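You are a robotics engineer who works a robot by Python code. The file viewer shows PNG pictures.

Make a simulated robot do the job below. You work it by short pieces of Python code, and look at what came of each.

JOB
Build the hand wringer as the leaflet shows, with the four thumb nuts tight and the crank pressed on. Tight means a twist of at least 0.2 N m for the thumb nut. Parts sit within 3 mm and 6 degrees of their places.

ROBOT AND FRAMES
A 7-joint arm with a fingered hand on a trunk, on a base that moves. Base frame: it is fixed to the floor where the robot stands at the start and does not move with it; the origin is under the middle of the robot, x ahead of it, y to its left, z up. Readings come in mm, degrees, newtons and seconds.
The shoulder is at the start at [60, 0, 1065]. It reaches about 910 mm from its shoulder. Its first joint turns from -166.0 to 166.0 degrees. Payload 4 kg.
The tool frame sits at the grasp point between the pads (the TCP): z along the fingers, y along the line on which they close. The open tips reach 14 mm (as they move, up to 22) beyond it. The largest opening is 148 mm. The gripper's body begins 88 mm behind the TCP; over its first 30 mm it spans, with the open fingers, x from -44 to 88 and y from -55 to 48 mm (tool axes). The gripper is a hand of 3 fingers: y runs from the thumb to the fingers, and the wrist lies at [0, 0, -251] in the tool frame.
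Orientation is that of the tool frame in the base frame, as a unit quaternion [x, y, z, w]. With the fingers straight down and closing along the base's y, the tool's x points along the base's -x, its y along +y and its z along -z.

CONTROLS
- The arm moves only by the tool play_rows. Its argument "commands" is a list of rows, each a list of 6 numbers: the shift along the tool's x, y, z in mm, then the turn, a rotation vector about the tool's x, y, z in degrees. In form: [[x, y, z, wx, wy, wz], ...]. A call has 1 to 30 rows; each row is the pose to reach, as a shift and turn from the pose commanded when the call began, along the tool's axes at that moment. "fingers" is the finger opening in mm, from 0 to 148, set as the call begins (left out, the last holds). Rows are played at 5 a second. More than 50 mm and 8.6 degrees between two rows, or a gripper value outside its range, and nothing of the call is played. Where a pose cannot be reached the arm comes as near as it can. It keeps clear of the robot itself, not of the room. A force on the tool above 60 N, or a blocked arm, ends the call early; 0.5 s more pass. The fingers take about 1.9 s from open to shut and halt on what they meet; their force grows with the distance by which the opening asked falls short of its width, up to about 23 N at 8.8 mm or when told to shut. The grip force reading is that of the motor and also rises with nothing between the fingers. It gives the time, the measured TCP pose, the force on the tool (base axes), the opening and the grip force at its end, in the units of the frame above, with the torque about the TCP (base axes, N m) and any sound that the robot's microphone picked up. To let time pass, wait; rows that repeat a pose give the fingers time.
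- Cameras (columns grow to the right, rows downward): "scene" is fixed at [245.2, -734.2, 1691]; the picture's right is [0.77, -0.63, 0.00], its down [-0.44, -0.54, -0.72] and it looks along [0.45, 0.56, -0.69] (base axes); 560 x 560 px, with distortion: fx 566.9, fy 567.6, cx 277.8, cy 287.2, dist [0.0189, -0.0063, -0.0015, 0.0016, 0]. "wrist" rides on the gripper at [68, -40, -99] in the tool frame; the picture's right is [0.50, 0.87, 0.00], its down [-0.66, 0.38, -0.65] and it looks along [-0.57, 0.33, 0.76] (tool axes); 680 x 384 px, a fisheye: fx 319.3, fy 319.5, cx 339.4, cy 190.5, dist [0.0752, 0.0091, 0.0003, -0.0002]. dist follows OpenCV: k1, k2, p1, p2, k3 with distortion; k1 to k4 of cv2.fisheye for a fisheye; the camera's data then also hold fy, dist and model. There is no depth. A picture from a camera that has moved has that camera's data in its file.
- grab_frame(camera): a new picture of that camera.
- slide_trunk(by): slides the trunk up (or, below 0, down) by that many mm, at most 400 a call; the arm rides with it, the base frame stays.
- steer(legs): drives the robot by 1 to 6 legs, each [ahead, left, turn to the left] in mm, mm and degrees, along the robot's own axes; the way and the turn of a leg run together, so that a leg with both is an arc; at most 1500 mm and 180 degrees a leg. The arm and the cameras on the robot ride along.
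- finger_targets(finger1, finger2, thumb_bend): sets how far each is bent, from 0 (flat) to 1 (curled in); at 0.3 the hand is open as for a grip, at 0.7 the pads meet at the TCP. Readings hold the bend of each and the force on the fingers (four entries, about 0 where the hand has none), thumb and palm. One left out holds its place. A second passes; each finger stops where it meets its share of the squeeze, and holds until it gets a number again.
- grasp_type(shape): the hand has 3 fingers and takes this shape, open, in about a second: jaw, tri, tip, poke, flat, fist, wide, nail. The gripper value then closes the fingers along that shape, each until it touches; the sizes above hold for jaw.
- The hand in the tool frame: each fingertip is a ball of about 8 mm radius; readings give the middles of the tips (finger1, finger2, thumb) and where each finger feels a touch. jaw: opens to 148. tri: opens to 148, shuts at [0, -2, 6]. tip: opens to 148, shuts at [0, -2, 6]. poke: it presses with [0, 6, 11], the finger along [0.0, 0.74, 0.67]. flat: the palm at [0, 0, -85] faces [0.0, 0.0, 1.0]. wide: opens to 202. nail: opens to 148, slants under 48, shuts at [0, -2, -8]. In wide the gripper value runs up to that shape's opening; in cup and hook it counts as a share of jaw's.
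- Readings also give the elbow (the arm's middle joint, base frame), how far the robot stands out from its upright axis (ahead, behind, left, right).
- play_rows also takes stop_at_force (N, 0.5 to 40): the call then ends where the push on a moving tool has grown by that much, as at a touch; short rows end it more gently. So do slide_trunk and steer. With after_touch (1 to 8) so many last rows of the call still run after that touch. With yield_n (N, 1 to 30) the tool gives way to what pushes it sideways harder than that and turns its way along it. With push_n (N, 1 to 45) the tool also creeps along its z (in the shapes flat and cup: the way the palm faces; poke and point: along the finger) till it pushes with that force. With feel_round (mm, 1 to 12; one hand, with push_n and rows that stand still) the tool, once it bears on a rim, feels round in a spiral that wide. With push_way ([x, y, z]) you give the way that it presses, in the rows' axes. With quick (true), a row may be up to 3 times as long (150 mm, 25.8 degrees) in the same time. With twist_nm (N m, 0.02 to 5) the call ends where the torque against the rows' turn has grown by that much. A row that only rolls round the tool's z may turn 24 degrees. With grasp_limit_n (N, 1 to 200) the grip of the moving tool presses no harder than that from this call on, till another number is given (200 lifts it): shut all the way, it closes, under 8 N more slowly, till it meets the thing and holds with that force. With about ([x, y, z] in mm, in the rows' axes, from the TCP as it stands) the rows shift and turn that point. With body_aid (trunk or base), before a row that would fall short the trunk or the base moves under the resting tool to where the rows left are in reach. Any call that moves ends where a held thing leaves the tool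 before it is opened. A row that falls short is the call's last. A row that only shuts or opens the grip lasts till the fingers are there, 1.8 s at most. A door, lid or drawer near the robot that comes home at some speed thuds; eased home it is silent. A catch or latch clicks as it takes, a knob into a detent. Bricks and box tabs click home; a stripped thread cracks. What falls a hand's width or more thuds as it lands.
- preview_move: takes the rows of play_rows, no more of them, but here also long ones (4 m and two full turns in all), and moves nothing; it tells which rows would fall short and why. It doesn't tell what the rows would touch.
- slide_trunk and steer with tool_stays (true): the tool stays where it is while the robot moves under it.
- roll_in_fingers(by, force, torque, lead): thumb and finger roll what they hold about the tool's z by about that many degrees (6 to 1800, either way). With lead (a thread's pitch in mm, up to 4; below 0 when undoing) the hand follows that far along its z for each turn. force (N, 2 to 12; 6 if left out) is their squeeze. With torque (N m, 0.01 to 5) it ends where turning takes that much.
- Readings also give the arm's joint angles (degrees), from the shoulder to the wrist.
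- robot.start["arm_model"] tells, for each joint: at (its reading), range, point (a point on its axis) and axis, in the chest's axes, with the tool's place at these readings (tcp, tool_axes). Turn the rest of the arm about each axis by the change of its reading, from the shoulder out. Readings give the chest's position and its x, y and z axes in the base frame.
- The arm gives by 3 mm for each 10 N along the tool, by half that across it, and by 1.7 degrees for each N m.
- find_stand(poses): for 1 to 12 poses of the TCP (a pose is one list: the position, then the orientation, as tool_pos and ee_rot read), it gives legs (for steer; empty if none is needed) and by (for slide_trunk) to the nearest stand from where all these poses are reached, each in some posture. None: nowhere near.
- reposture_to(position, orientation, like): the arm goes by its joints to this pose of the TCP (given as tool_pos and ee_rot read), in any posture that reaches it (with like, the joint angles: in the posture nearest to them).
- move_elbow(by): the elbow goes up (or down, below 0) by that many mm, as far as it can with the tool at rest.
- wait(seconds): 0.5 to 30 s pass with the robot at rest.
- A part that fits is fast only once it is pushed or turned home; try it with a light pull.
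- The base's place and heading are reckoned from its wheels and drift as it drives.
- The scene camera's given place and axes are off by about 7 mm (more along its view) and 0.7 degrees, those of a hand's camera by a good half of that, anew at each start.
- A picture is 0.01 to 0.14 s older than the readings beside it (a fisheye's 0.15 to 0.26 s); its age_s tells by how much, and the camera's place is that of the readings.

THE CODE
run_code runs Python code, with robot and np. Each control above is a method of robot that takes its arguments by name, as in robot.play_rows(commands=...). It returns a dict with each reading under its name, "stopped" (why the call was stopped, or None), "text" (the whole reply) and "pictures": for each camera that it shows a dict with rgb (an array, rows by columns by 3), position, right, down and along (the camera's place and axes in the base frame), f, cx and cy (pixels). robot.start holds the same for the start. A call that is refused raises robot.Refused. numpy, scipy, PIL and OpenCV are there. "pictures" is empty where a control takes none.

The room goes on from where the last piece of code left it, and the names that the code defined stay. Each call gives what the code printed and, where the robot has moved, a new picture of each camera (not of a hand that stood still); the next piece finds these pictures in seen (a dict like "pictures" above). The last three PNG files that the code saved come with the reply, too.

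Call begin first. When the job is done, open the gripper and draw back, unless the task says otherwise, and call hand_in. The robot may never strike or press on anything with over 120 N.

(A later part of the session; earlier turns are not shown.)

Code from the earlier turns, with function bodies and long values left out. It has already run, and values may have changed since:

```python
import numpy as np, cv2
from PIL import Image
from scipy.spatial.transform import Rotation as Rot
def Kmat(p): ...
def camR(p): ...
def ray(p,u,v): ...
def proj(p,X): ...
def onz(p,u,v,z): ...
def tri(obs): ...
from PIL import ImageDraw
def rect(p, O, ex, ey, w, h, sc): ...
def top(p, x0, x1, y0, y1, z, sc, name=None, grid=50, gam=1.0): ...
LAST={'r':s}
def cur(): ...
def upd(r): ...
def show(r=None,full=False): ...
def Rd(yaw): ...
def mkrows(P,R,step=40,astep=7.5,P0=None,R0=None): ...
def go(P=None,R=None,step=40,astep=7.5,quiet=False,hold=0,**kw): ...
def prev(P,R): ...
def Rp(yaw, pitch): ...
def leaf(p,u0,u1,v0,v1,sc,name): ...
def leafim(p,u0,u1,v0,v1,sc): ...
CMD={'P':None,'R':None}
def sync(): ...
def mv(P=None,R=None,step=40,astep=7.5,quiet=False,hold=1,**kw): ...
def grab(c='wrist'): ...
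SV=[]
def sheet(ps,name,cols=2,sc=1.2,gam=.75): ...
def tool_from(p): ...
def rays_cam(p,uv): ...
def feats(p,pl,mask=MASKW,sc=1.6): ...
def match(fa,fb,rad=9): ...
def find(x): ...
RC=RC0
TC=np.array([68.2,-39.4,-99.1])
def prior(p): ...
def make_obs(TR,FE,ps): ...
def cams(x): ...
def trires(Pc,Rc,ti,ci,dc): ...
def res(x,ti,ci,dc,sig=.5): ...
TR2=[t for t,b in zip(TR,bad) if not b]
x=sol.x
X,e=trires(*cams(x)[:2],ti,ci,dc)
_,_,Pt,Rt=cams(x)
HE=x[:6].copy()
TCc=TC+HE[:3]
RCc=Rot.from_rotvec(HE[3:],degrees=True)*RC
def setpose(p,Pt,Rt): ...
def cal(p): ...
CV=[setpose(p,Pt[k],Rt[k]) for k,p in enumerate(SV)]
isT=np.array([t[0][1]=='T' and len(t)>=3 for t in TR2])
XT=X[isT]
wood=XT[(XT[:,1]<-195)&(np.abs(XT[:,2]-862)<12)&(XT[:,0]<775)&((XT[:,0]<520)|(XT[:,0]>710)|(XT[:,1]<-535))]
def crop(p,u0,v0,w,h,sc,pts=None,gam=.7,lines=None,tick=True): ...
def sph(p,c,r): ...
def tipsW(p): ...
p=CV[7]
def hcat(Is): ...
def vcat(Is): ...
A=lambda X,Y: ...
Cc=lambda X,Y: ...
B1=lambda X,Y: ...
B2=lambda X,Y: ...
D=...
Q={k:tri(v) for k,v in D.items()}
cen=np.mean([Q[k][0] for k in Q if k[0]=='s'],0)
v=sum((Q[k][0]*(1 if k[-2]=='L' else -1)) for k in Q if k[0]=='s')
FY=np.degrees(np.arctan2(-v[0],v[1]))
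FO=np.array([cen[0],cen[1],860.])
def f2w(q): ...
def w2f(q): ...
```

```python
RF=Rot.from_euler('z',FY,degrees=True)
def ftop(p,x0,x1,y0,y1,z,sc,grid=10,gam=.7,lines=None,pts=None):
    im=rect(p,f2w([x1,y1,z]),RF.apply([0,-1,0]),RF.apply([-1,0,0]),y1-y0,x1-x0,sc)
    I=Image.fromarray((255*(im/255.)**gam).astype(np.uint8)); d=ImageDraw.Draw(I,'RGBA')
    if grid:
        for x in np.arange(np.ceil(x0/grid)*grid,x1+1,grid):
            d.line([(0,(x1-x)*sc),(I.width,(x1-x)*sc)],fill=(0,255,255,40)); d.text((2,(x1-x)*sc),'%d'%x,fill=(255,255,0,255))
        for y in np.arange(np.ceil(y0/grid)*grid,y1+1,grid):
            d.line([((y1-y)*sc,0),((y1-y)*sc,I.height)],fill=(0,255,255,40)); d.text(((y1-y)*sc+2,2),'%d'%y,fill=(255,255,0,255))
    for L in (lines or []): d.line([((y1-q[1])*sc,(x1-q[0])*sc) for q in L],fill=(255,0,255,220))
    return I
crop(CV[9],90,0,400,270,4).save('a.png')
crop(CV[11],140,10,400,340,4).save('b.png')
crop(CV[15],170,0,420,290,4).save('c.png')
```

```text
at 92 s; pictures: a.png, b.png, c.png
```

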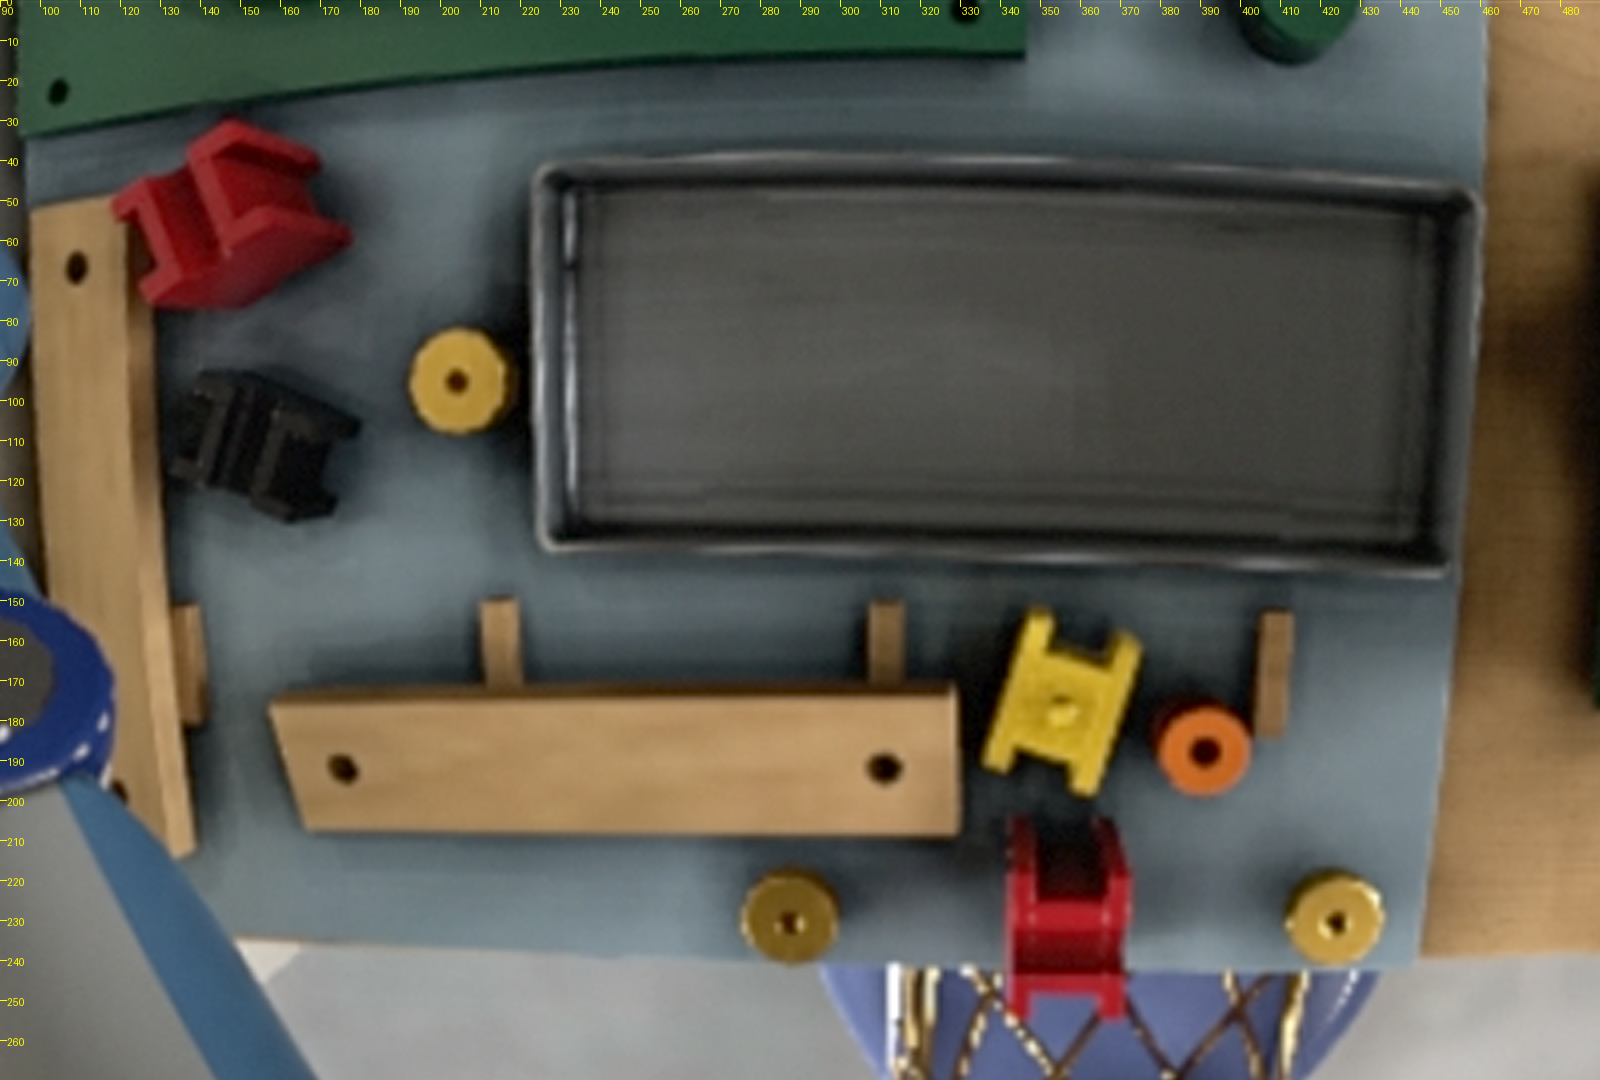

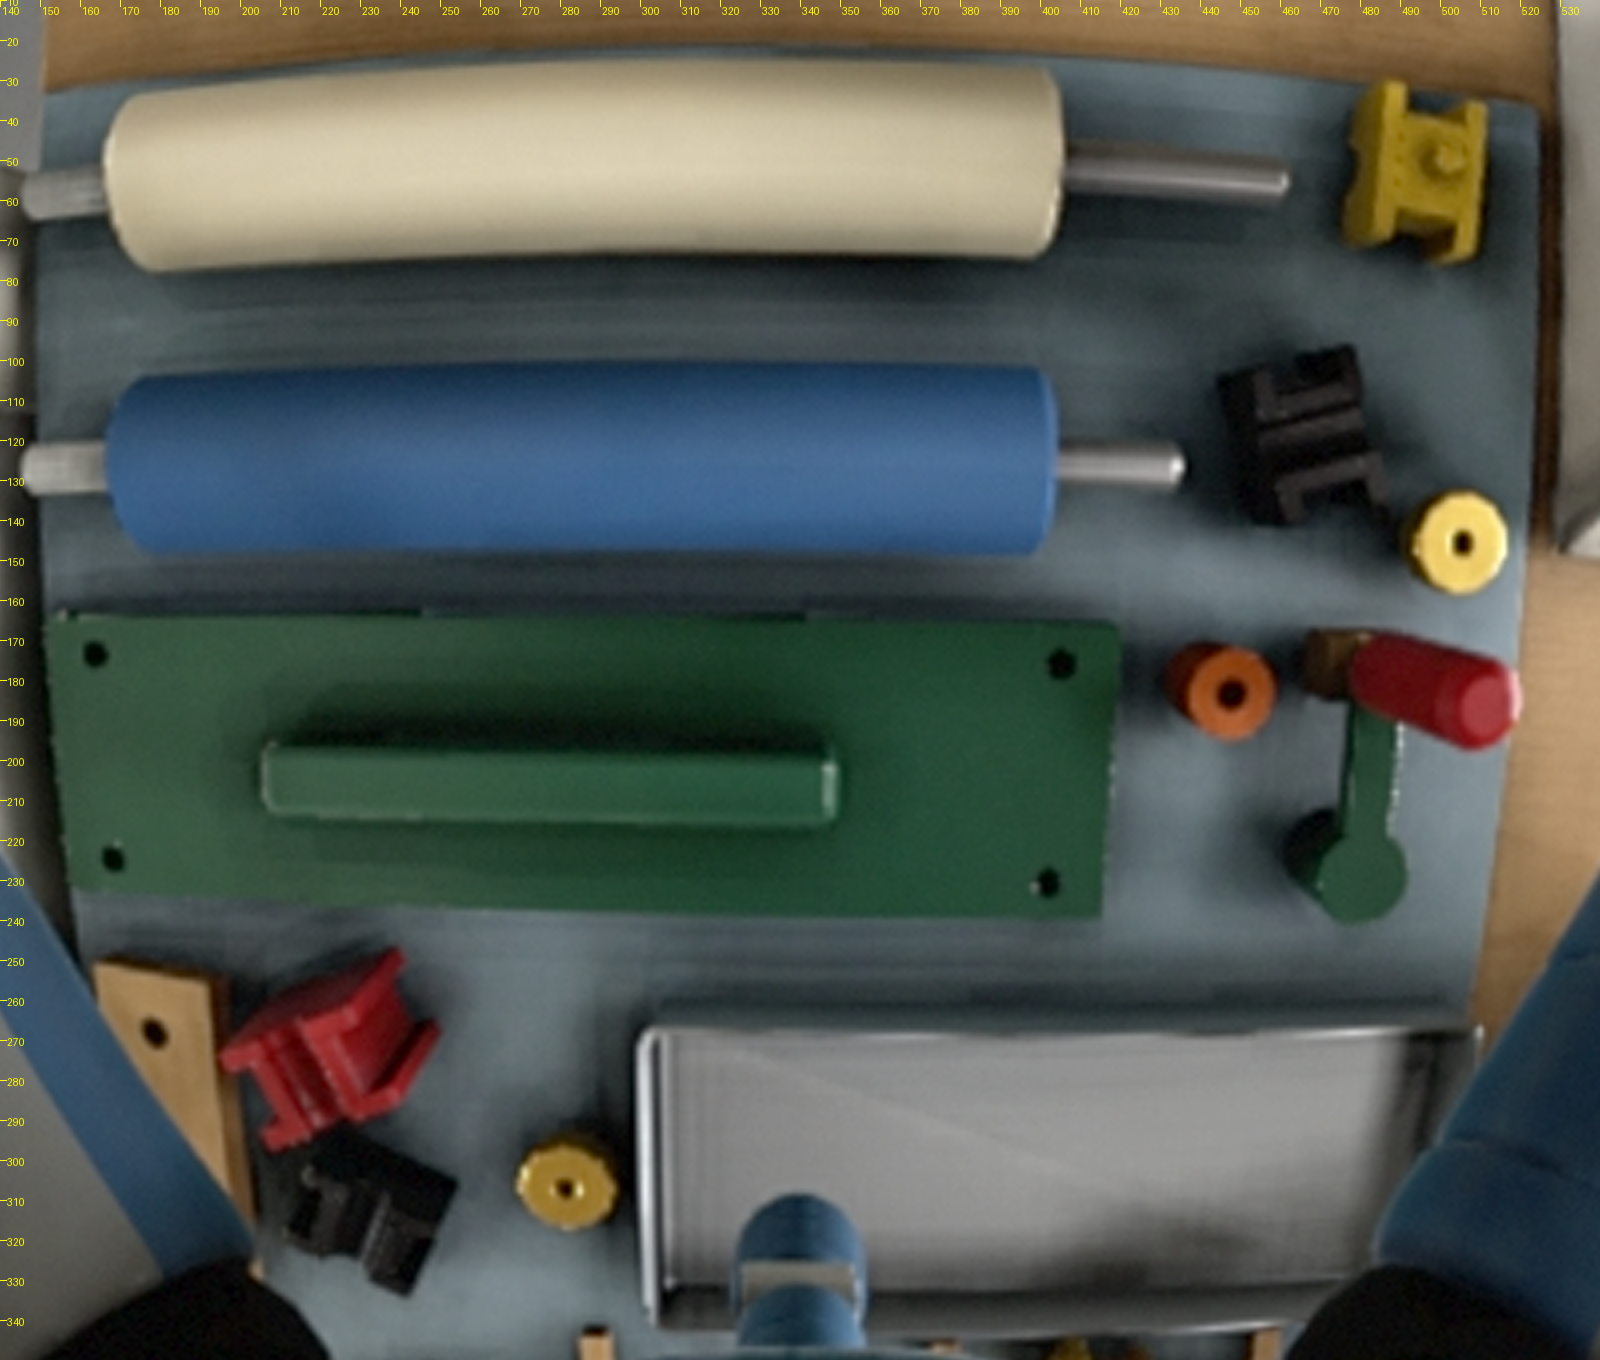

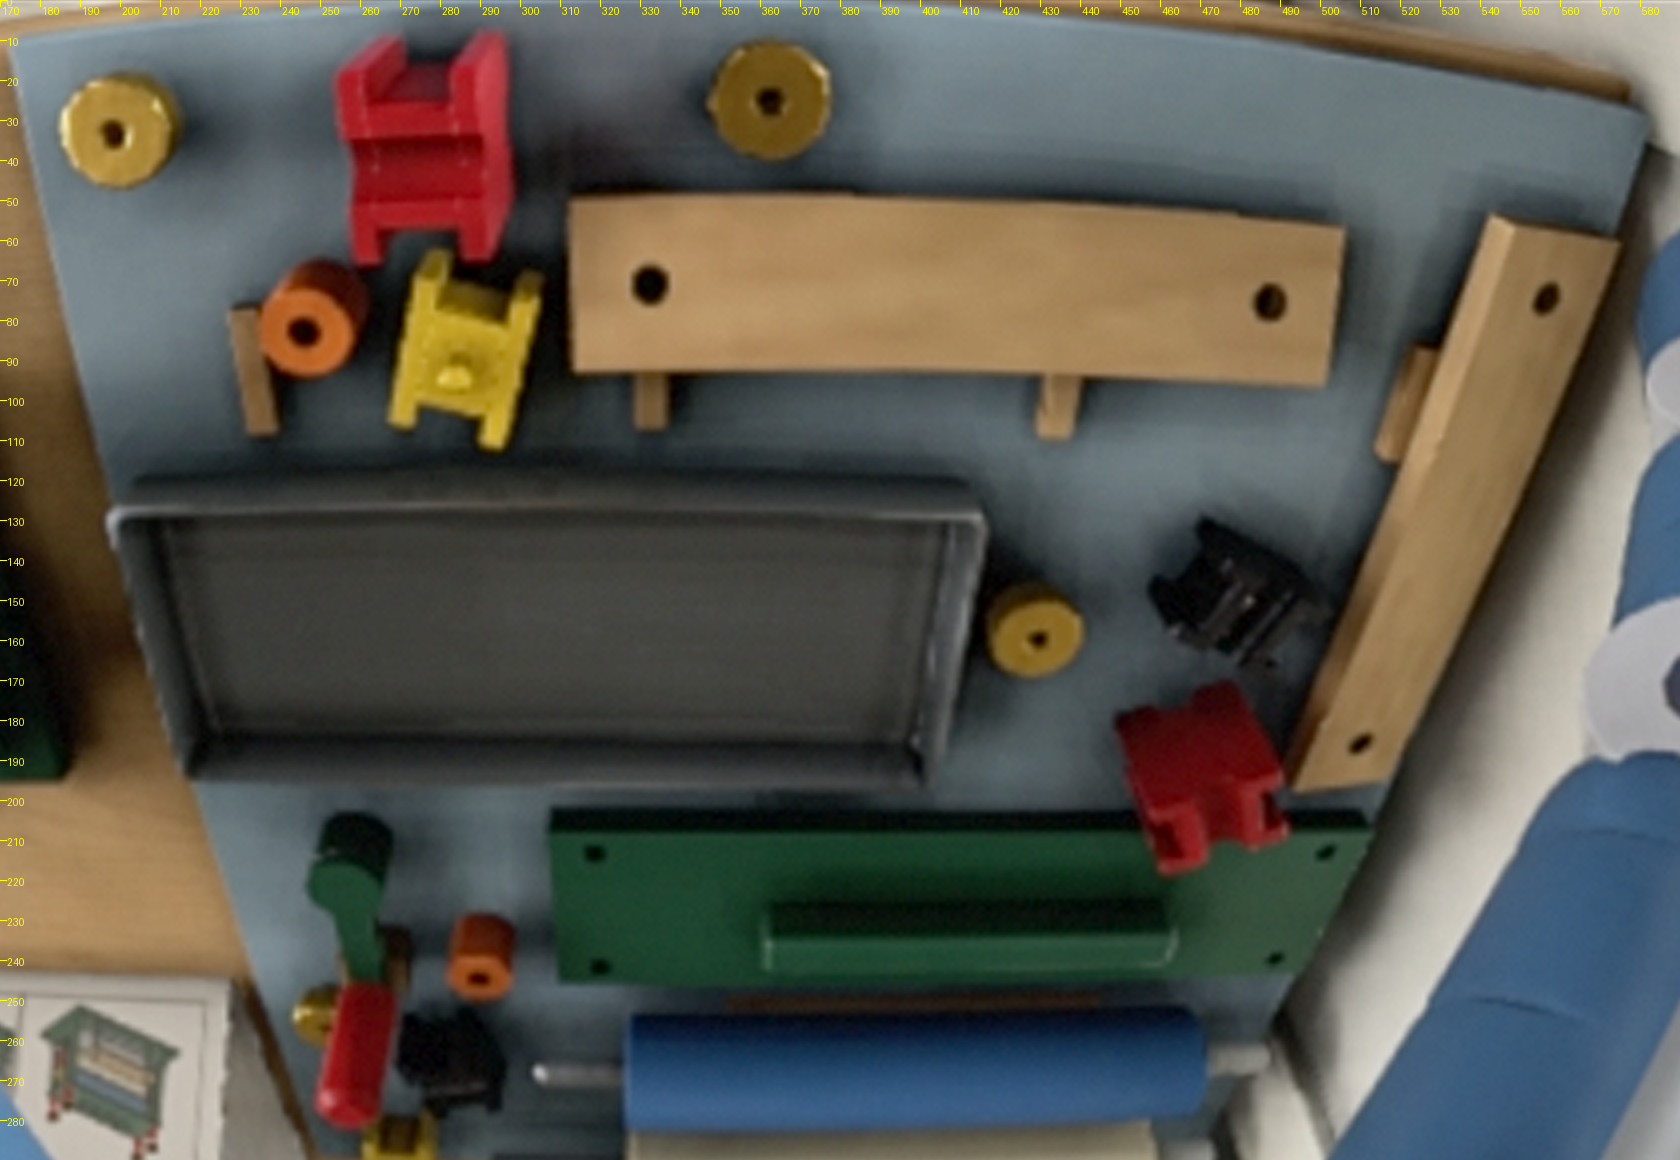

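```python
a=lambda X,Y:(CV[9],90+X/4,Y/4); b=lambda X,Y:(CV[11],140+X/4,10+Y/4); c=lambda X,Y:(CV[15],170+X/4,Y/4)
D={'nb hole L':[a(343,768),c(1270,302)],'nb hole R':[a(884,767),c(650,285)],'nb FL':[a(270,703),c(1326,386)],'nb NL':[a(306,830),c(1345,228)],'nb FR':[a(953,693),c(573,371)],'nb NR':[a(958,835),c(570,199)],
'wb hole F':[a(76,268),b(154,1033),c(1360,743)],'wb hole N':[a(119,790),c(1546,299)],'wb Fwall':[a(30,212),b(95,961),c(1385,780)],'wb Fin':[b(208,977),c(1293,792)],'wb Nin':[a(170,858),c(1514,222)],
'nut mid':[a(457,381),b(565,1189),c(1039,638)],'nut NL':[a(790,923),c(770,101)],'nut NR':[a(1337,922),c(114,133)],'or N':[a(1205,751),c(303,331)],'or F':[b(1231,693),c(479,978)],
'tr FL':[a(540,172),b(648,1032),c(930,783)],'tr NL':[a(547,546),c(980,516)],'tr FR':[a(1475,195),b(1480,1030),c(190,775)],'tr NR':[a(1447,573),c(113,515)],
'tp NL':[a(58,92),b(113,858),c(1326,852)],'tp FL':[b(95,653),c(1275,958)],'tp NR':[b(1047,883),c(595,853)],'tp FR':[b(1061,664),c(600,967)],'rib FR':[b(830,757),c(767,966)],'rib NR':[b(830,820),c(768,933)],'blue end':[b(1180,465),c(538,1073)],
'hub':[b(1362,877),c(344,886)],'handle':[b(1490,706),c(345,1106)],'bat':[a(1270,737),c(247,306)],'bat2':[a(886,603),c(652,428)],'bat4':[a(187,606),c(1388,458)],'yel pin':[a(1062,710),c(455,379)],'mat NR':[a(1418,968),c(8,42)]}
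Q2={k:tri(v) for k,v in D.items()}
for k in Q2: print(k,Q2[k][0],w2f(Q2[k][0]),Q2[k][1])
```

```text
nb hole L [486.8 116.8 882. ] [-88.9 495.4  22. ] [0.1 0.1]
nb hole R [499.2 -33.4 882.2] [-87.5 344.7  22.2] [0. 0.]
nb FL [504.8 136.7 886.1] [-69.5 513.9  26.1] [0.3 0.3]
nb NL [466.1 132.5 878.5] [-108.4  512.5   18.5] [0. 0.]
nb FR [520.6 -50.1 885.4] [-67.3 326.5  25.4] [0.2 0.2]
nb NR [480.9 -53.1 877.9] [-107.1  326.3   17.9] [0.5 0.5]
wb hole F [622.8 200.1 881.6] [ 52.7 568.5  21.6] [0.  0.3 0.3]
wb hole N [473.  196.2 880. ] [-96.9 575.6  20. ] [0.1 0.1]
wb Fwall [640.3 219.9 877.9] [ 71.7 587.   17.9] [0.7 0.4 0.4]
wb Fin [642.8 181.7 883.7] [ 71.3 548.7  23.7] [0.6 0.6]
wb Nin [454.8 176.8 883.1] [-116.5  557.5   23.1] [0.9 0.9]
nut mid [590.9  80.5 883.8] [ 12.2 451.6  23.8] [0.5 0.3 0.3]
nut NL [454.3 -10.4 883.5] [-130.6  370.8   23.5] [0.1 0.1]
nut NR [ 465.2 -157.1  881.8] [-130.4  223.7   21.8] [0.4 0.4]
or N [ 511.5 -114.   888.1] [-81.1 263.4  28.1] [0. 0.]
or F [741.  -78.7 889.6] [150.4 281.9  29.6] [0. 0.]
tr FL [642.5  58.7 888.3] [ 62.2 426.1  28.3] [0.1 0.1 0.1]
tr NL [551.2  53.9 887.9] [-29.2 428.   27.9] [0.1 0.1]
tr FR [ 654.1 -165.5  889.2] [ 57.4 201.6  29.2] [0.6 1.2 1.1]
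tr NR [ 562.2 -169.6  889.7] [-34.6 204.2  29.7] [0.3 0.3]
tp NL [672.8 210.1 879.8] [103.3 574.9  19.8] [0.3 0.2 0.2]
tp FL [729.2 213.6 879.7] [159.8 574.3  19.7] [0.2 0.2]
tp NR [687.  -40.4 879.5] [ 99.3 324.1  19.5] [0. 0.]
tp FR [743.5 -37.3 880. ] [155.9 323.   20. ] [0.2 0.2]
rib FR [719.6  18.2 896.4] [136.1 380.1  36.4] [0. 0.]
rib NR [704.1  16.8 895.4] [120.6 379.9  35.4] [0.2 0.2]
blue end [794.3 -58.9 891. ] [205.  297.8  31. ] [0.2 0.2]
hub [ 696.5 -120.8  891. ] [103.  243.2  31. ] [0.2 0.2]
handle [ 749.8 -119.1  940. ] [156.3 241.   80. ] [1. 1.]
bat [ 512.2 -133.5  870.4] [-81.7 243.9  10.4] [0.8 0.8]
bat2 [540.2 -30.7 874. ] [-46.4 344.4  14. ] [0.2 0.2]
bat4 [527.9 171.2 873.3] [-44.  546.7  13.3] [0.6 0.6]
yel pin [520.3 -77.  893.5] [-69.6 299.6  33.5] [0.3 0.3]
mat NR [ 445.7 -188.9  865.4] [-152.1  193.4    5.4] [0.9 0.9]
at 92 s; pictures: none, as the robot has not moved
```

```python
def mv(P=None,R=None,step=40,astep=7.5,quiet=False,hold=1,**kw):
    sync()
    P=CMD['P'] if P is None else np.array(P,float); R=CMD['R'] if R is None else R
    while True:
        rows=mkrows(P,R,step,astep,CMD['P'],CMD['R'])
        done=len(rows)+hold<=30
        rows=rows+[rows[-1]]*hold if done else rows[:min(28,len(rows)-1)]
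        r=upd(robot.play_rows(commands=rows,**kw)); sync()
        if done or r['stopped']: break
    if not quiet or r['stopped']: show(r)
    return r
def fing(w,n=3,**kw):
    r=upd(robot.play_rows(commands=[[0]*6]*n,fingers=w,**kw)); return r
mv([560,-120,1150],Rd(-86))
HP={}
for sh in ('jaw','tri','tip','nail'):
    upd(robot.grasp_type(shape=sh)); 
    for w in (130,90,45,25,0):
        r=fing(w,6); print(sh,w,r['grip_width'],r['fingertips'],r['bend']); 
        if w in(45,0): HP[sh,w]=(grab(),grab('scene'))
sheet([HP[k][0] for k in HP],'a.png',sc=1)
hcat([crop(HP[k][1],150,120,130,170,3,tick=False) for k in [('jaw',45),('tip',45),('nail',45),('nail',0)]]).save('b.png')
```

```text
t=96 pos [560.7, -119.8, 1149.1] yaw -86.2 z [0.003, 0.0, -1.0] F [0.5, 0.3, -0.7] T [0.02, -0.01, 0.03] w 201.1 gf 0.0 stop: None {}
jaw 130 129.7 [[62.7, 36.4, 5.5], [-63.0, 37.1, 5.9], [-0.6, -73.5, 6.6]] [0.35, 0.35, 0.35]
jaw 90 89.2 [[45.3, 26.2, 5.7], [-46.3, 26.2, 6.1], [-0.5, -53.4, 5.9]] [0.46, 0.46, 0.46]
jaw 45 44.0 [[25.4, 15.3, 5.8], [-26.3, 14.8, 6.2], [0.2, -30.7, 6.0]] [0.58, 0.58, 0.58]
jaw 25 25.5 [[18.7, 9.9, 6.1], [-17.6, 9.9, 5.9], [0.0, -21.3, 5.9]] [0.63, 0.63, 0.63]
jaw 0 0.0 [[5.2, 5.2, 5.5], [-4.7, 4.0, 5.0], [0.0, -4.0, 5.8]] [0.71, 0.71, 0.7]
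tri 130 129.5 [[62.8, 37.3, 5.6], [-63.3, 36.0, 5.7], [-0.4, -73.2, 5.8]] [0.35, 0.35, 0.35]
tri 90 89.9 [[46.6, 25.6, 6.7], [-45.0, 25.9, 6.6], [0.1, -53.4, 5.3]] [0.46, 0.46, 0.46]
tri 45 43.9 [[25.9, 15.1, 6.2], [-25.7, 14.5, 5.3], [-0.5, -30.2, 6.2]] [0.58, 0.58, 0.58]
tri 25 23.8 [[17.2, 9.9, 5.5], [-16.6, 9.7, 7.0], [0.0, -21.2, 5.6]] [0.64, 0.63, 0.63]
tri 0 0.0 [[4.8, 4.2, 4.9], [-5.1, 4.3, 6.0], [-0.2, -5.1, 6.2]] [0.71, 0.71, 0.7]
tip 130 128.4 [[62.9, 36.1, 5.8], [-63.8, 35.9, 5.8], [-0.2, -72.6, 5.7]] [0.35, 0.35, 0.35]
tip 90 90.5 [[44.4, 26.2, 6.0], [-45.2, 26.1, 5.6], [-1.1, -54.0, 6.0]] [0.46, 0.46, 0.46]
tip 45 45.1 [[26.8, 14.3, 4.6], [-26.5, 14.8, 7.1], [-0.4, -31.6, 6.0]] [0.58, 0.58, 0.58]
tip 25 24.2 [[17.5, 10.0, 6.3], [-18.0, 9.1, 5.5], [0.4, -20.6, 6.0]] [0.63, 0.63, 0.63]
tip 0 0.2 [[4.1, 2.9, 5.8], [-5.0, 2.4, 5.7], [0.3, -5.5, 5.4]] [0.71, 0.71, 0.7]
nail 130 127.7 [[63.0, 36.2, 5.9], [-62.9, 35.8, 5.4], [0.0, -73.2, 5.3]] [0.35, 0.35, 0.36]
nail 90 89.7 [[45.0, 27.6, 6.2], [-45.9, 26.9, 5.7], [0.2, -52.7, 5.9]] [0.46, 0.46, 0.46]
nail 45 47.4 [[25.4, 15.0, -8.9], [-26.2, 14.9, -7.7], [-0.2, -29.5, -7.7]] [0.62, 0.62, 0.51]
nail 25 24.3 [[18.3, 10.4, -7.8], [-17.3, 10.0, -7.4], [0.1, -20.5, -8.3]] [0.69, 0.69, 0.56]
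nail 0 0.1 [[5.3, 2.8, -7.7], [-5.2, 3.5, -7.7], [0.1, -6.6, -9.1]] [0.75, 0.75, 0.64]
at 145 s; pictures: scene, wrist, a.png, b.png
```

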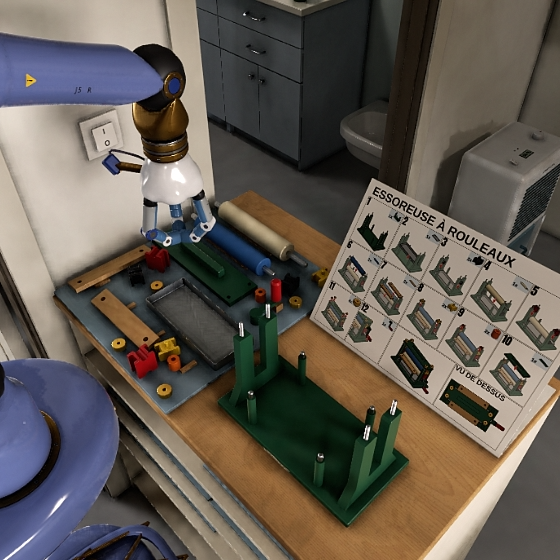

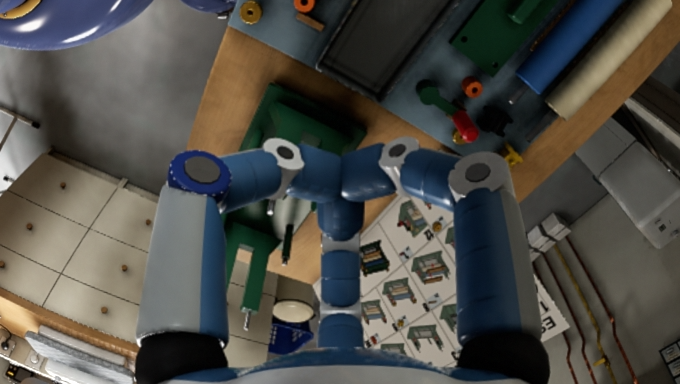

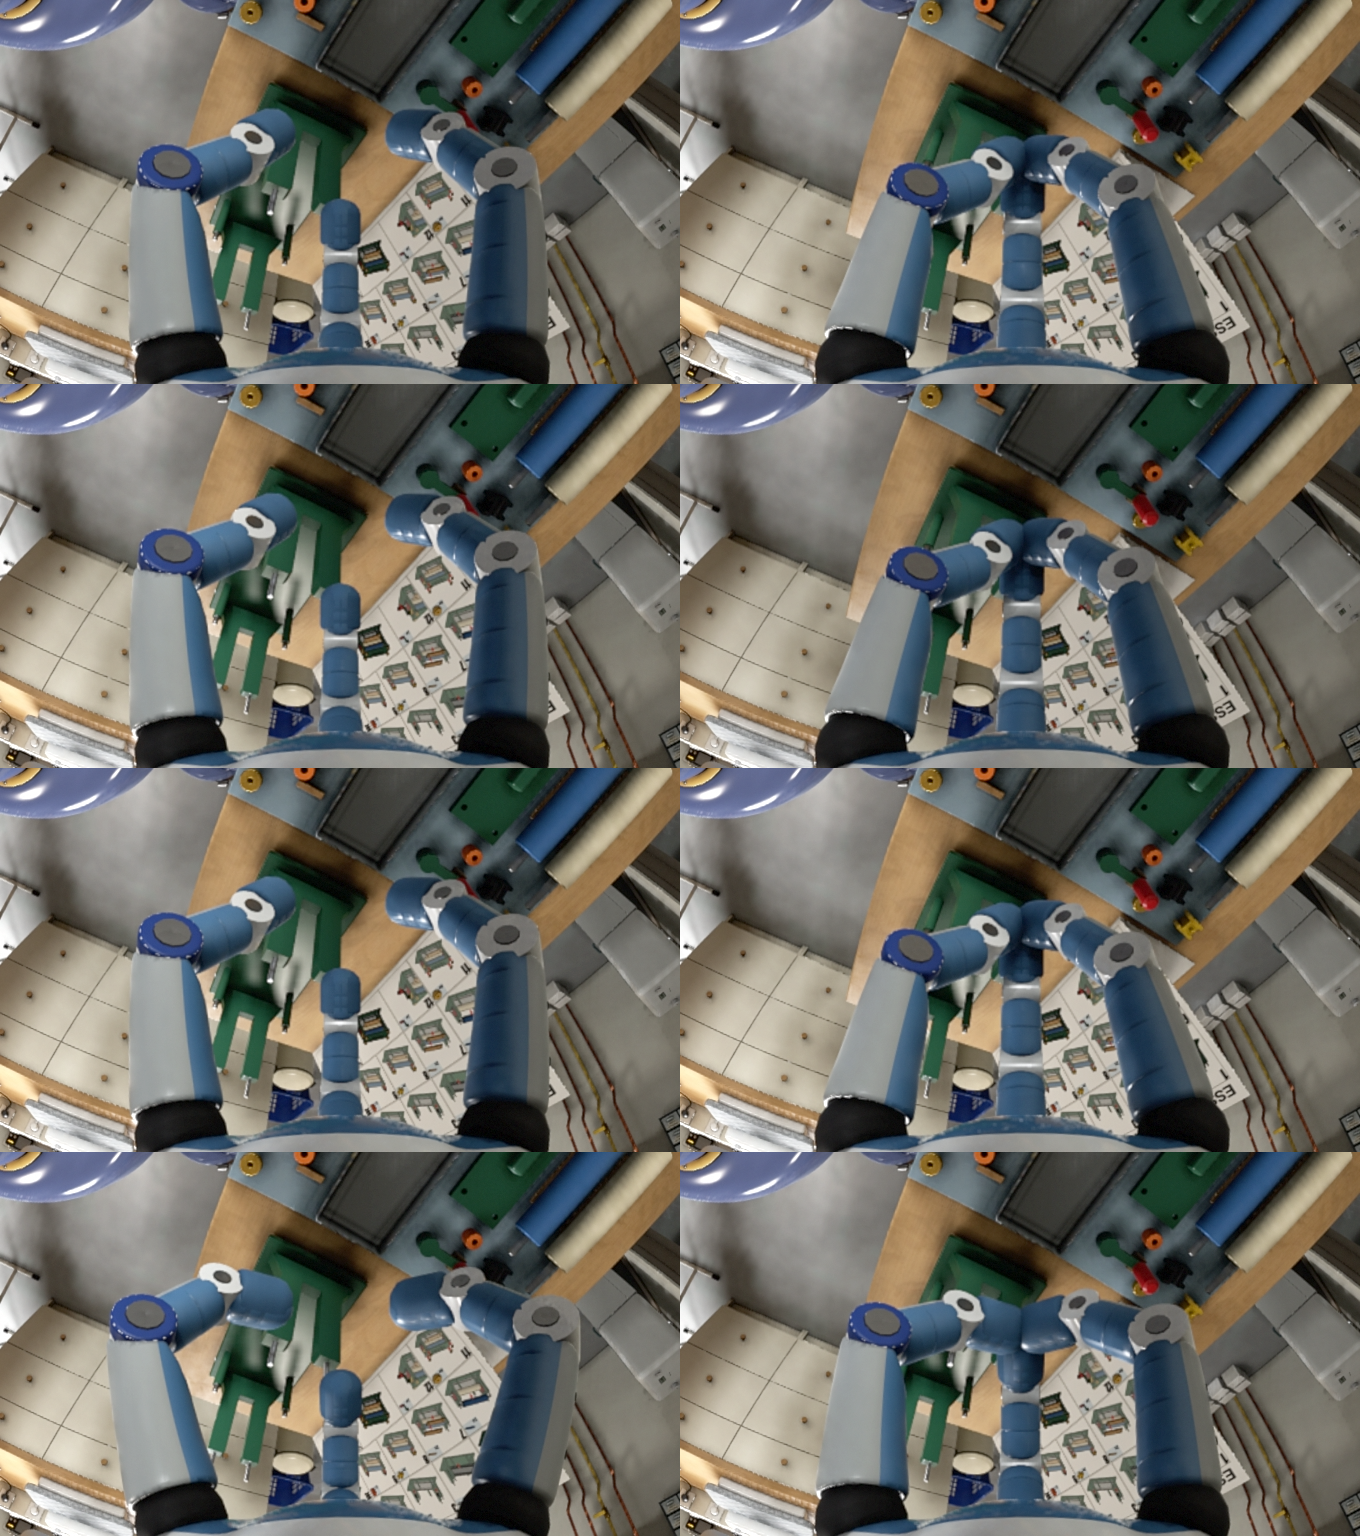

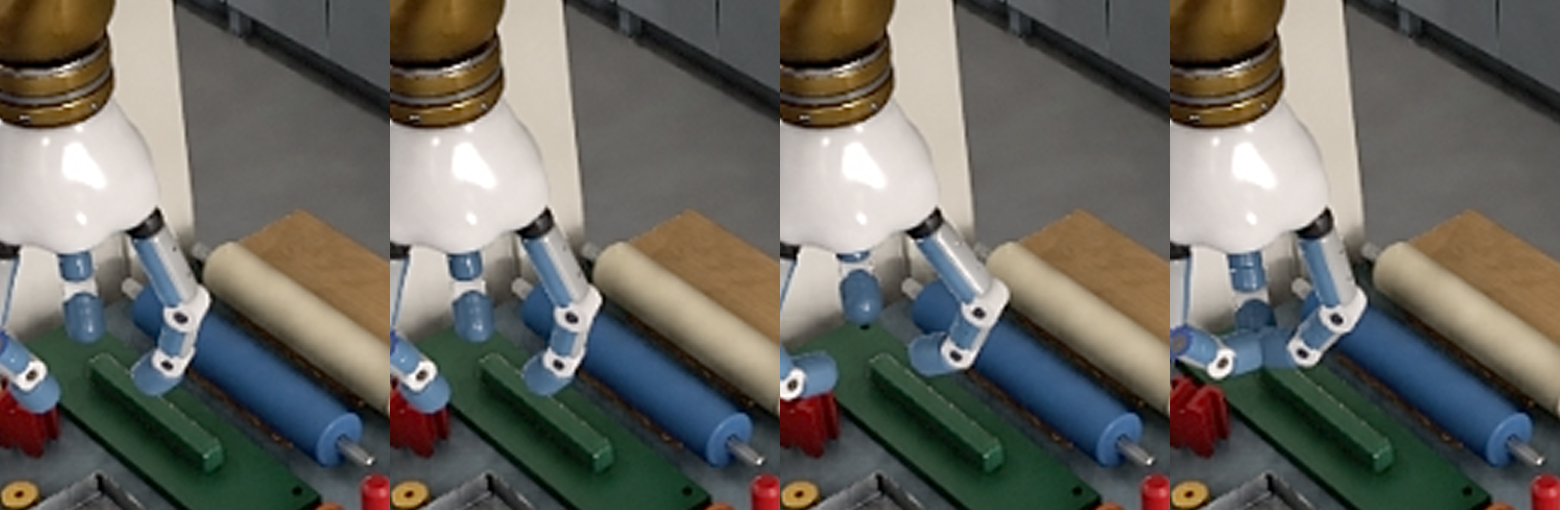

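```python
pT=setpose(HP['jaw',45][0],np.zeros(3),Rot.identity())
def f1pt(u,v,off=10):
    o,d=ray(pT,u,v); n=np.array([.5,-.866,0]); t=(off-o@n)/(d@n); X=o+t*d; return np.array([X@[.866,.5,0],X[2]])
print('jaw45',f1pt(505,167),f1pt(442,127),'base',f1pt(510,335,0))
print('jaw0',f1pt(1124-680,184),f1pt(1067-680,151))
print('nail45',f1pt(545,1317-1152),f1pt(460,1279-1152))
print('open',f1pt(548,163),f1pt(534,94))
print('wide',f1pt(600,171),f1pt(607,93))
upd(robot.grasp_type(shape='jaw')); fing(148,6)
for tb in (0.25,0.2,0.15,0.1):
    r=upd(robot.finger_targets(finger1=.58,finger2=.58,thumb_bend=tb)); r=upd(robot.wait(seconds=.6)); print(tb,r['fingertips'],r['bend'],r['grip_width'])
```

```text
jaw45 [ 57.  -43.5] [ 46.3 -13.9] base [ 42.6 -82.5]
jaw0 [ 39.8 -40.4] [ 25.3 -13.5]
nail45 [ 66.3 -48.5] [ 51.7 -18.2]
open [ 67.3 -48.3] [ 78.9 -17.9]
wide [ 76.8 -57.5] [ 96.9 -32.3]
0.25 [[28.1, 16.4, 5.8], [-28.7, 17.0, 5.7], [-0.6, -91.7, 2.8]] [0.57, 0.56, 0.31] 96.7
0.2 [[28.1, 16.4, 5.8], [-28.0, 15.5, 6.0], [0.2, -99.0, -2.0]] [0.57, 0.56, 0.29] 103.2
0.15 [[28.1, 16.4, 5.8], [-28.0, 15.5, 6.0], [0.1, -105.6, -7.4]] [0.57, 0.56, 0.28] 109.3
0.1 [[28.1, 16.4, 5.8], [-28.0, 15.5, 6.0], [0.2, -108.5, -11.2]] [0.57, 0.56, 0.2] 114.3
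at 154 s; pictures: scene, wrist
```

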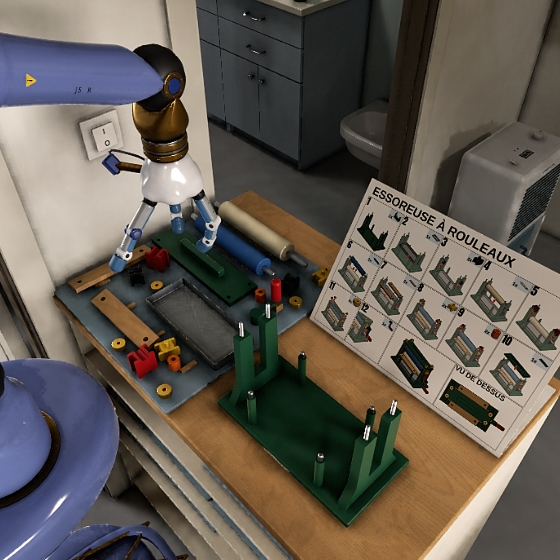

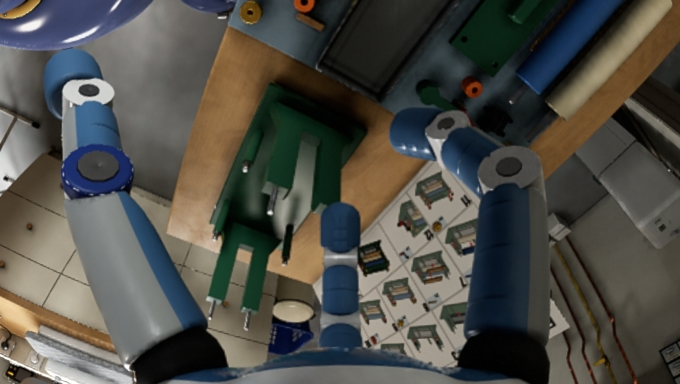

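```python
def Rf(yaw,lean=(0,0)):
    # yaw in frame axes; lean=(toward +X, toward +Y) of the fingers' direction, degrees
    return RF*Rot.from_rotvec([lean[1],-lean[0],0],degrees=True)*Rd(yaw)
def curf():
    return w2f(cur()[0])
def show(r=None,full=False):
    r=r or LAST['r']
    if full: print(r['text']);return
    R=(RF.inv()*Rot.from_quat(r['ee_rot'])).as_matrix()
    extra=[l for l in r['text'].split('\n') if l.split(':')[0] not in ('clock','tool_pos','ee_rot','contact_force','wrist_torque','grip_width','grasp_force','shape','bend','finger forces','fingertips','joint angles','elbow','trunk travel left (down, up)','robot x, y, heading','stands out','chest position','chest axes')]
    print('t=%.0f'%r['clock'],'f',w2f(r['tool_pos']),'yaw %.1f'%np.degrees(np.arctan2(-R[0,1],R[1,1])),'z',np.round(R[:2,2],3).tolist(),'F',RF.inv().apply(r['contact_force']),'T',r['wrist_torque'],'w',r['grip_width'],'gf',r['grasp_force'],'j7',r['joint angles'][6],'| stop:' if r['stopped'] else '',r['stopped'] or '',extra or '')
def mf(q=None,R=None,**kw): return mv(None if q is None else f2w(q),R,**kw)
def rel(d,**kw): return mf(curf()+np.array(d,float),**kw)
upd(robot.grasp_type(shape='jaw')); fing(15,6)
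mf([0,0,260],Rf(-90))
mf([0,0,50],Rf(-90))
r=mf([0,0,20],step=1.2,stop_at_force=2,hold=0); print(r['fingertips'],r['finger forces'])
r=upd(robot.wait(seconds=1)); show(); p=cal(grab()); print(w2f(p['P']))
mf([0,0,120])
```

```text
t=161 f [ -1.   -0.9 259.5] yaw -90.0 z [0.004, 0.001] F [ 0.  -1.  -0.1] T [-0.02, 0.0, 0.04] w 14.7 gf 0.0 j7 -19.3   ["joints allow a turn about the tool's z of: [200.0, -190.0]"]
t=163 f [-2.2  2.1 49.5] yaw -90.0 z [-0.003, 0.0] F [-0.7 -0.2  0.1] T [-0.03, -0.01, 0.01] w 14.7 gf 0.0 j7 -8.0   ["joints allow a turn about the tool's z of: [250.0, -190.0]"]
t=167 f [ 2.4 -1.8 30.1] yaw -90.0 z [-0.003, 0.0] F [-0.3  0.   1.1] T [0.01, 0.03, 0.01] w 14.8 gf 0.0 j7 -7.2 | stop: stopped in row 19: the force on the tool changed by as much as was asked; the commanded pose now lies on the row's line, as far along as the tool got ['touch: [[10.8, 10.1, 15.2], [-9.8, 9.4, 15.2], -]', "joints allow a turn about the tool's z of: [250.0, -190.0]", "stopped in row 19: the force on the tool changed by as much as was asked; the commanded pose now lies on the row's line, as far along as the tool got"]
[[12.8, 7.7, 5.1], [-13.0, 6.9, 5.8], [0.3, -15.0, 6.5]] [0.4, 0.5, 0.0, 0.1, 0.0, 0.1]
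t=168 f [ 2.4 -1.8 30.1] yaw -90.0 z [-0.003, 0.0] F [ 0.4 -0.6  0.8] T [-0.03, 0.01, 0.01] w 15.6 gf 0.0 j7 -7.2   ['mean force: [-0.31, -0.09, 0.56]', 'touch: [[10.6, 9.0, 15.0], -, -]']
[ 2.6 -0.5 30.7]
t=169 f [ -1.3   1.  121.9] yaw -90.0 z [-0.003, 0.0] F [ 0.2 -0.2 -0.6] T [0.0, -0.01, -0.03] w 15.0 gf 0.0 j7 -12.9   ["joints allow a turn about the tool's z of: [250.0, -190.0]"]
at 169 s; pictures: scene, wrist
```

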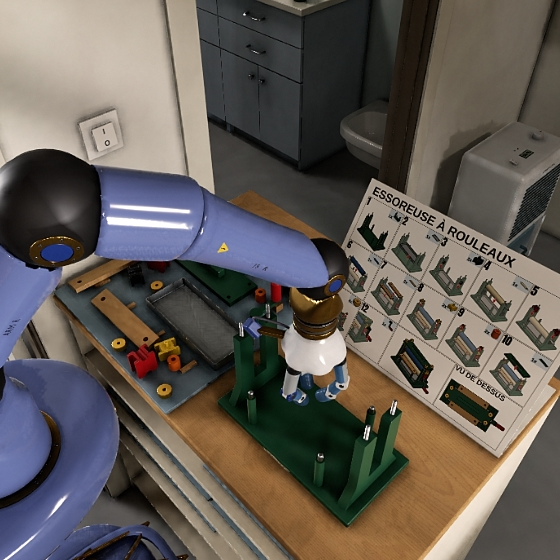

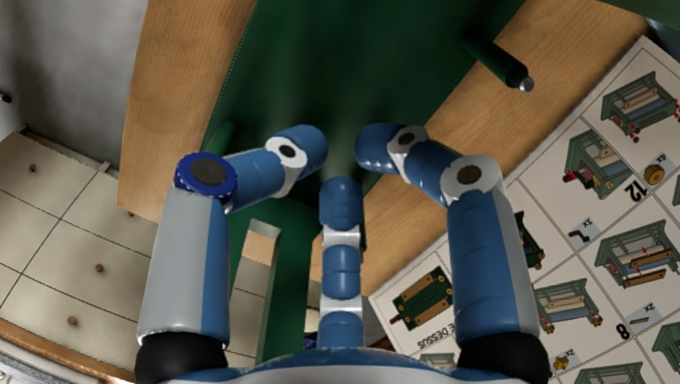

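```python
def raw(rows,**kw):
    r=upd(robot.play_rows(commands=[list(map(float,q)) for q in rows],**kw)); sync(); return r
def gray(p): return cv2.cvtColor((255*(p['rgb']/255.)**.7).astype(np.uint8),cv2.COLOR_RGB2GRAY)
mf([-40,-20,150],Rf(-90),hold=3)
ref=cal(grab()); g0=gray(ref)
m=np.zeros_like(g0); m[5:110,20:660]=255; m[:,5:110]=255; m[:,570:675]=255
k0=cv2.goodFeaturesToTrack(g0,300,.005,6,mask=m)
crop(ref,0,0,680,384,2,pts=None).save('a.png')
EX=[]
for d in [(0,0,0),(1,0,0),(1,0,0),(-1,0,0),(-1,0,0),(0,2,0),(0,-2,0),(0,0,-20),(0,0,20),(0,0,0)]:
    r=raw([list(d)+[0,0,0]]*3); p=cal(grab()); EX.append((d,p))
    k1,st,er=cv2.calcOpticalFlowPyrLK(g0,gray(p),k0,None,winSize=(15,15))
    P_,R_=tool_from(p['raw'])
    print(d,'meas',ref['Rt'].inv().apply(p['tool_pos']-ref['P']),'cam',ref['Rt'].inv().apply(P_-ref['P']),'flow',np.round(np.median((k1-k0)[:,0],0),2).tolist(),r['joint angles'])
```

```text
t=170 f [-38.  -22.1 152.6] yaw -90.0 z [-0.003, 0.0] F [-0.2  0.6  0.4] T [0.02, 0.03, -0.01] w 15.0 gf 0.0 j7 -20.2   ['mean force: [-0.36, -0.17, 0.54]', "joints allow a turn about the tool's z of: [260.0, -190.0]"]
(0, 0, 0) meas [-1.4 -0.2 -0.2] cam [1.5 0.5 0.5] flow [0.46000000834465027, 0.3799999952316284] [58.2, 25.5, 33.4, 108.0, -17.6, 51.9, -20.2]
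(1, 0, 0) meas [-0.1 -1.7  1.5] cam [ 2.6 -1.4  1.5] flow [0.36000001430511475, 1.0700000524520874] [58.3, 25.3, 33.4, 108.4, -17.5, 51.6, -20.2]
(1, 0, 0) meas [ 2.1 -2.   2.6] cam [ 2.4 -2.   2.2] flow [-0.4699999988079071, 2.8299999237060547] [58.2, 25.2, 33.4, 108.6, -17.5, 51.5, -20.0]
(-1, 0, 0) meas [ 1.6 -1.6  3.2] cam [ 2.9 -1.3  1.4] flow [-0.019999999552965164, 2.7300000190734863] [58.3, 25.2, 33.4, 108.7, -17.5, 51.5, -20.2]
(-1, 0, 0) meas [ 1.6 -1.5  3.2] cam [ 2.8 -1.3  1.4] flow [0.12999999523162842, 2.609999895095825] [58.3, 25.2, 33.4, 108.7, -17.5, 51.5, -20.1]
(0, 2, 0) meas [ 0.5 -0.   2.6] cam [1.7 0.1 2.6] flow [0.15000000596046448, 1.6699999570846558] [58.0, 25.6, 33.3, 108.2, -17.6, 51.7, -20.0]
(0, -2, 0) meas [ 1.1 -2.7  3.4] cam [ 2.1 -0.1  3.1] flow [0.5899999737739563, 2.6600000858306885] [58.2, 25.3, 33.3, 108.6, -17.5, 51.4, -20.2]
(0, 0, -20) meas [  0.7  -3.3 -17.1] cam [  1.4  -2.8 -18.2] flow [-8.640000343322754, -7.679999828338623] [59.0, 23.3, 34.0, 107.3, -15.9, 54.4, -21.6]
(0, 0, 20) meas [-0.5 -4.   4.8] cam [ 1.2 -2.6  3.2] flow [1.7699999809265137, 3.5399999618530273] [58.0, 25.3, 32.8, 108.7, -17.3, 51.2, -20.5]
(0, 0, 0) meas [-0.3 -4.   4.6] cam [ 1.5 -2.6  2.9] flow [1.899999976158142, 3.299999952316284] [58.0, 25.3, 32.8, 108.7, -17.3, 51.2, -20.5]
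at 178 s; pictures: scene, wrist, a.png
```

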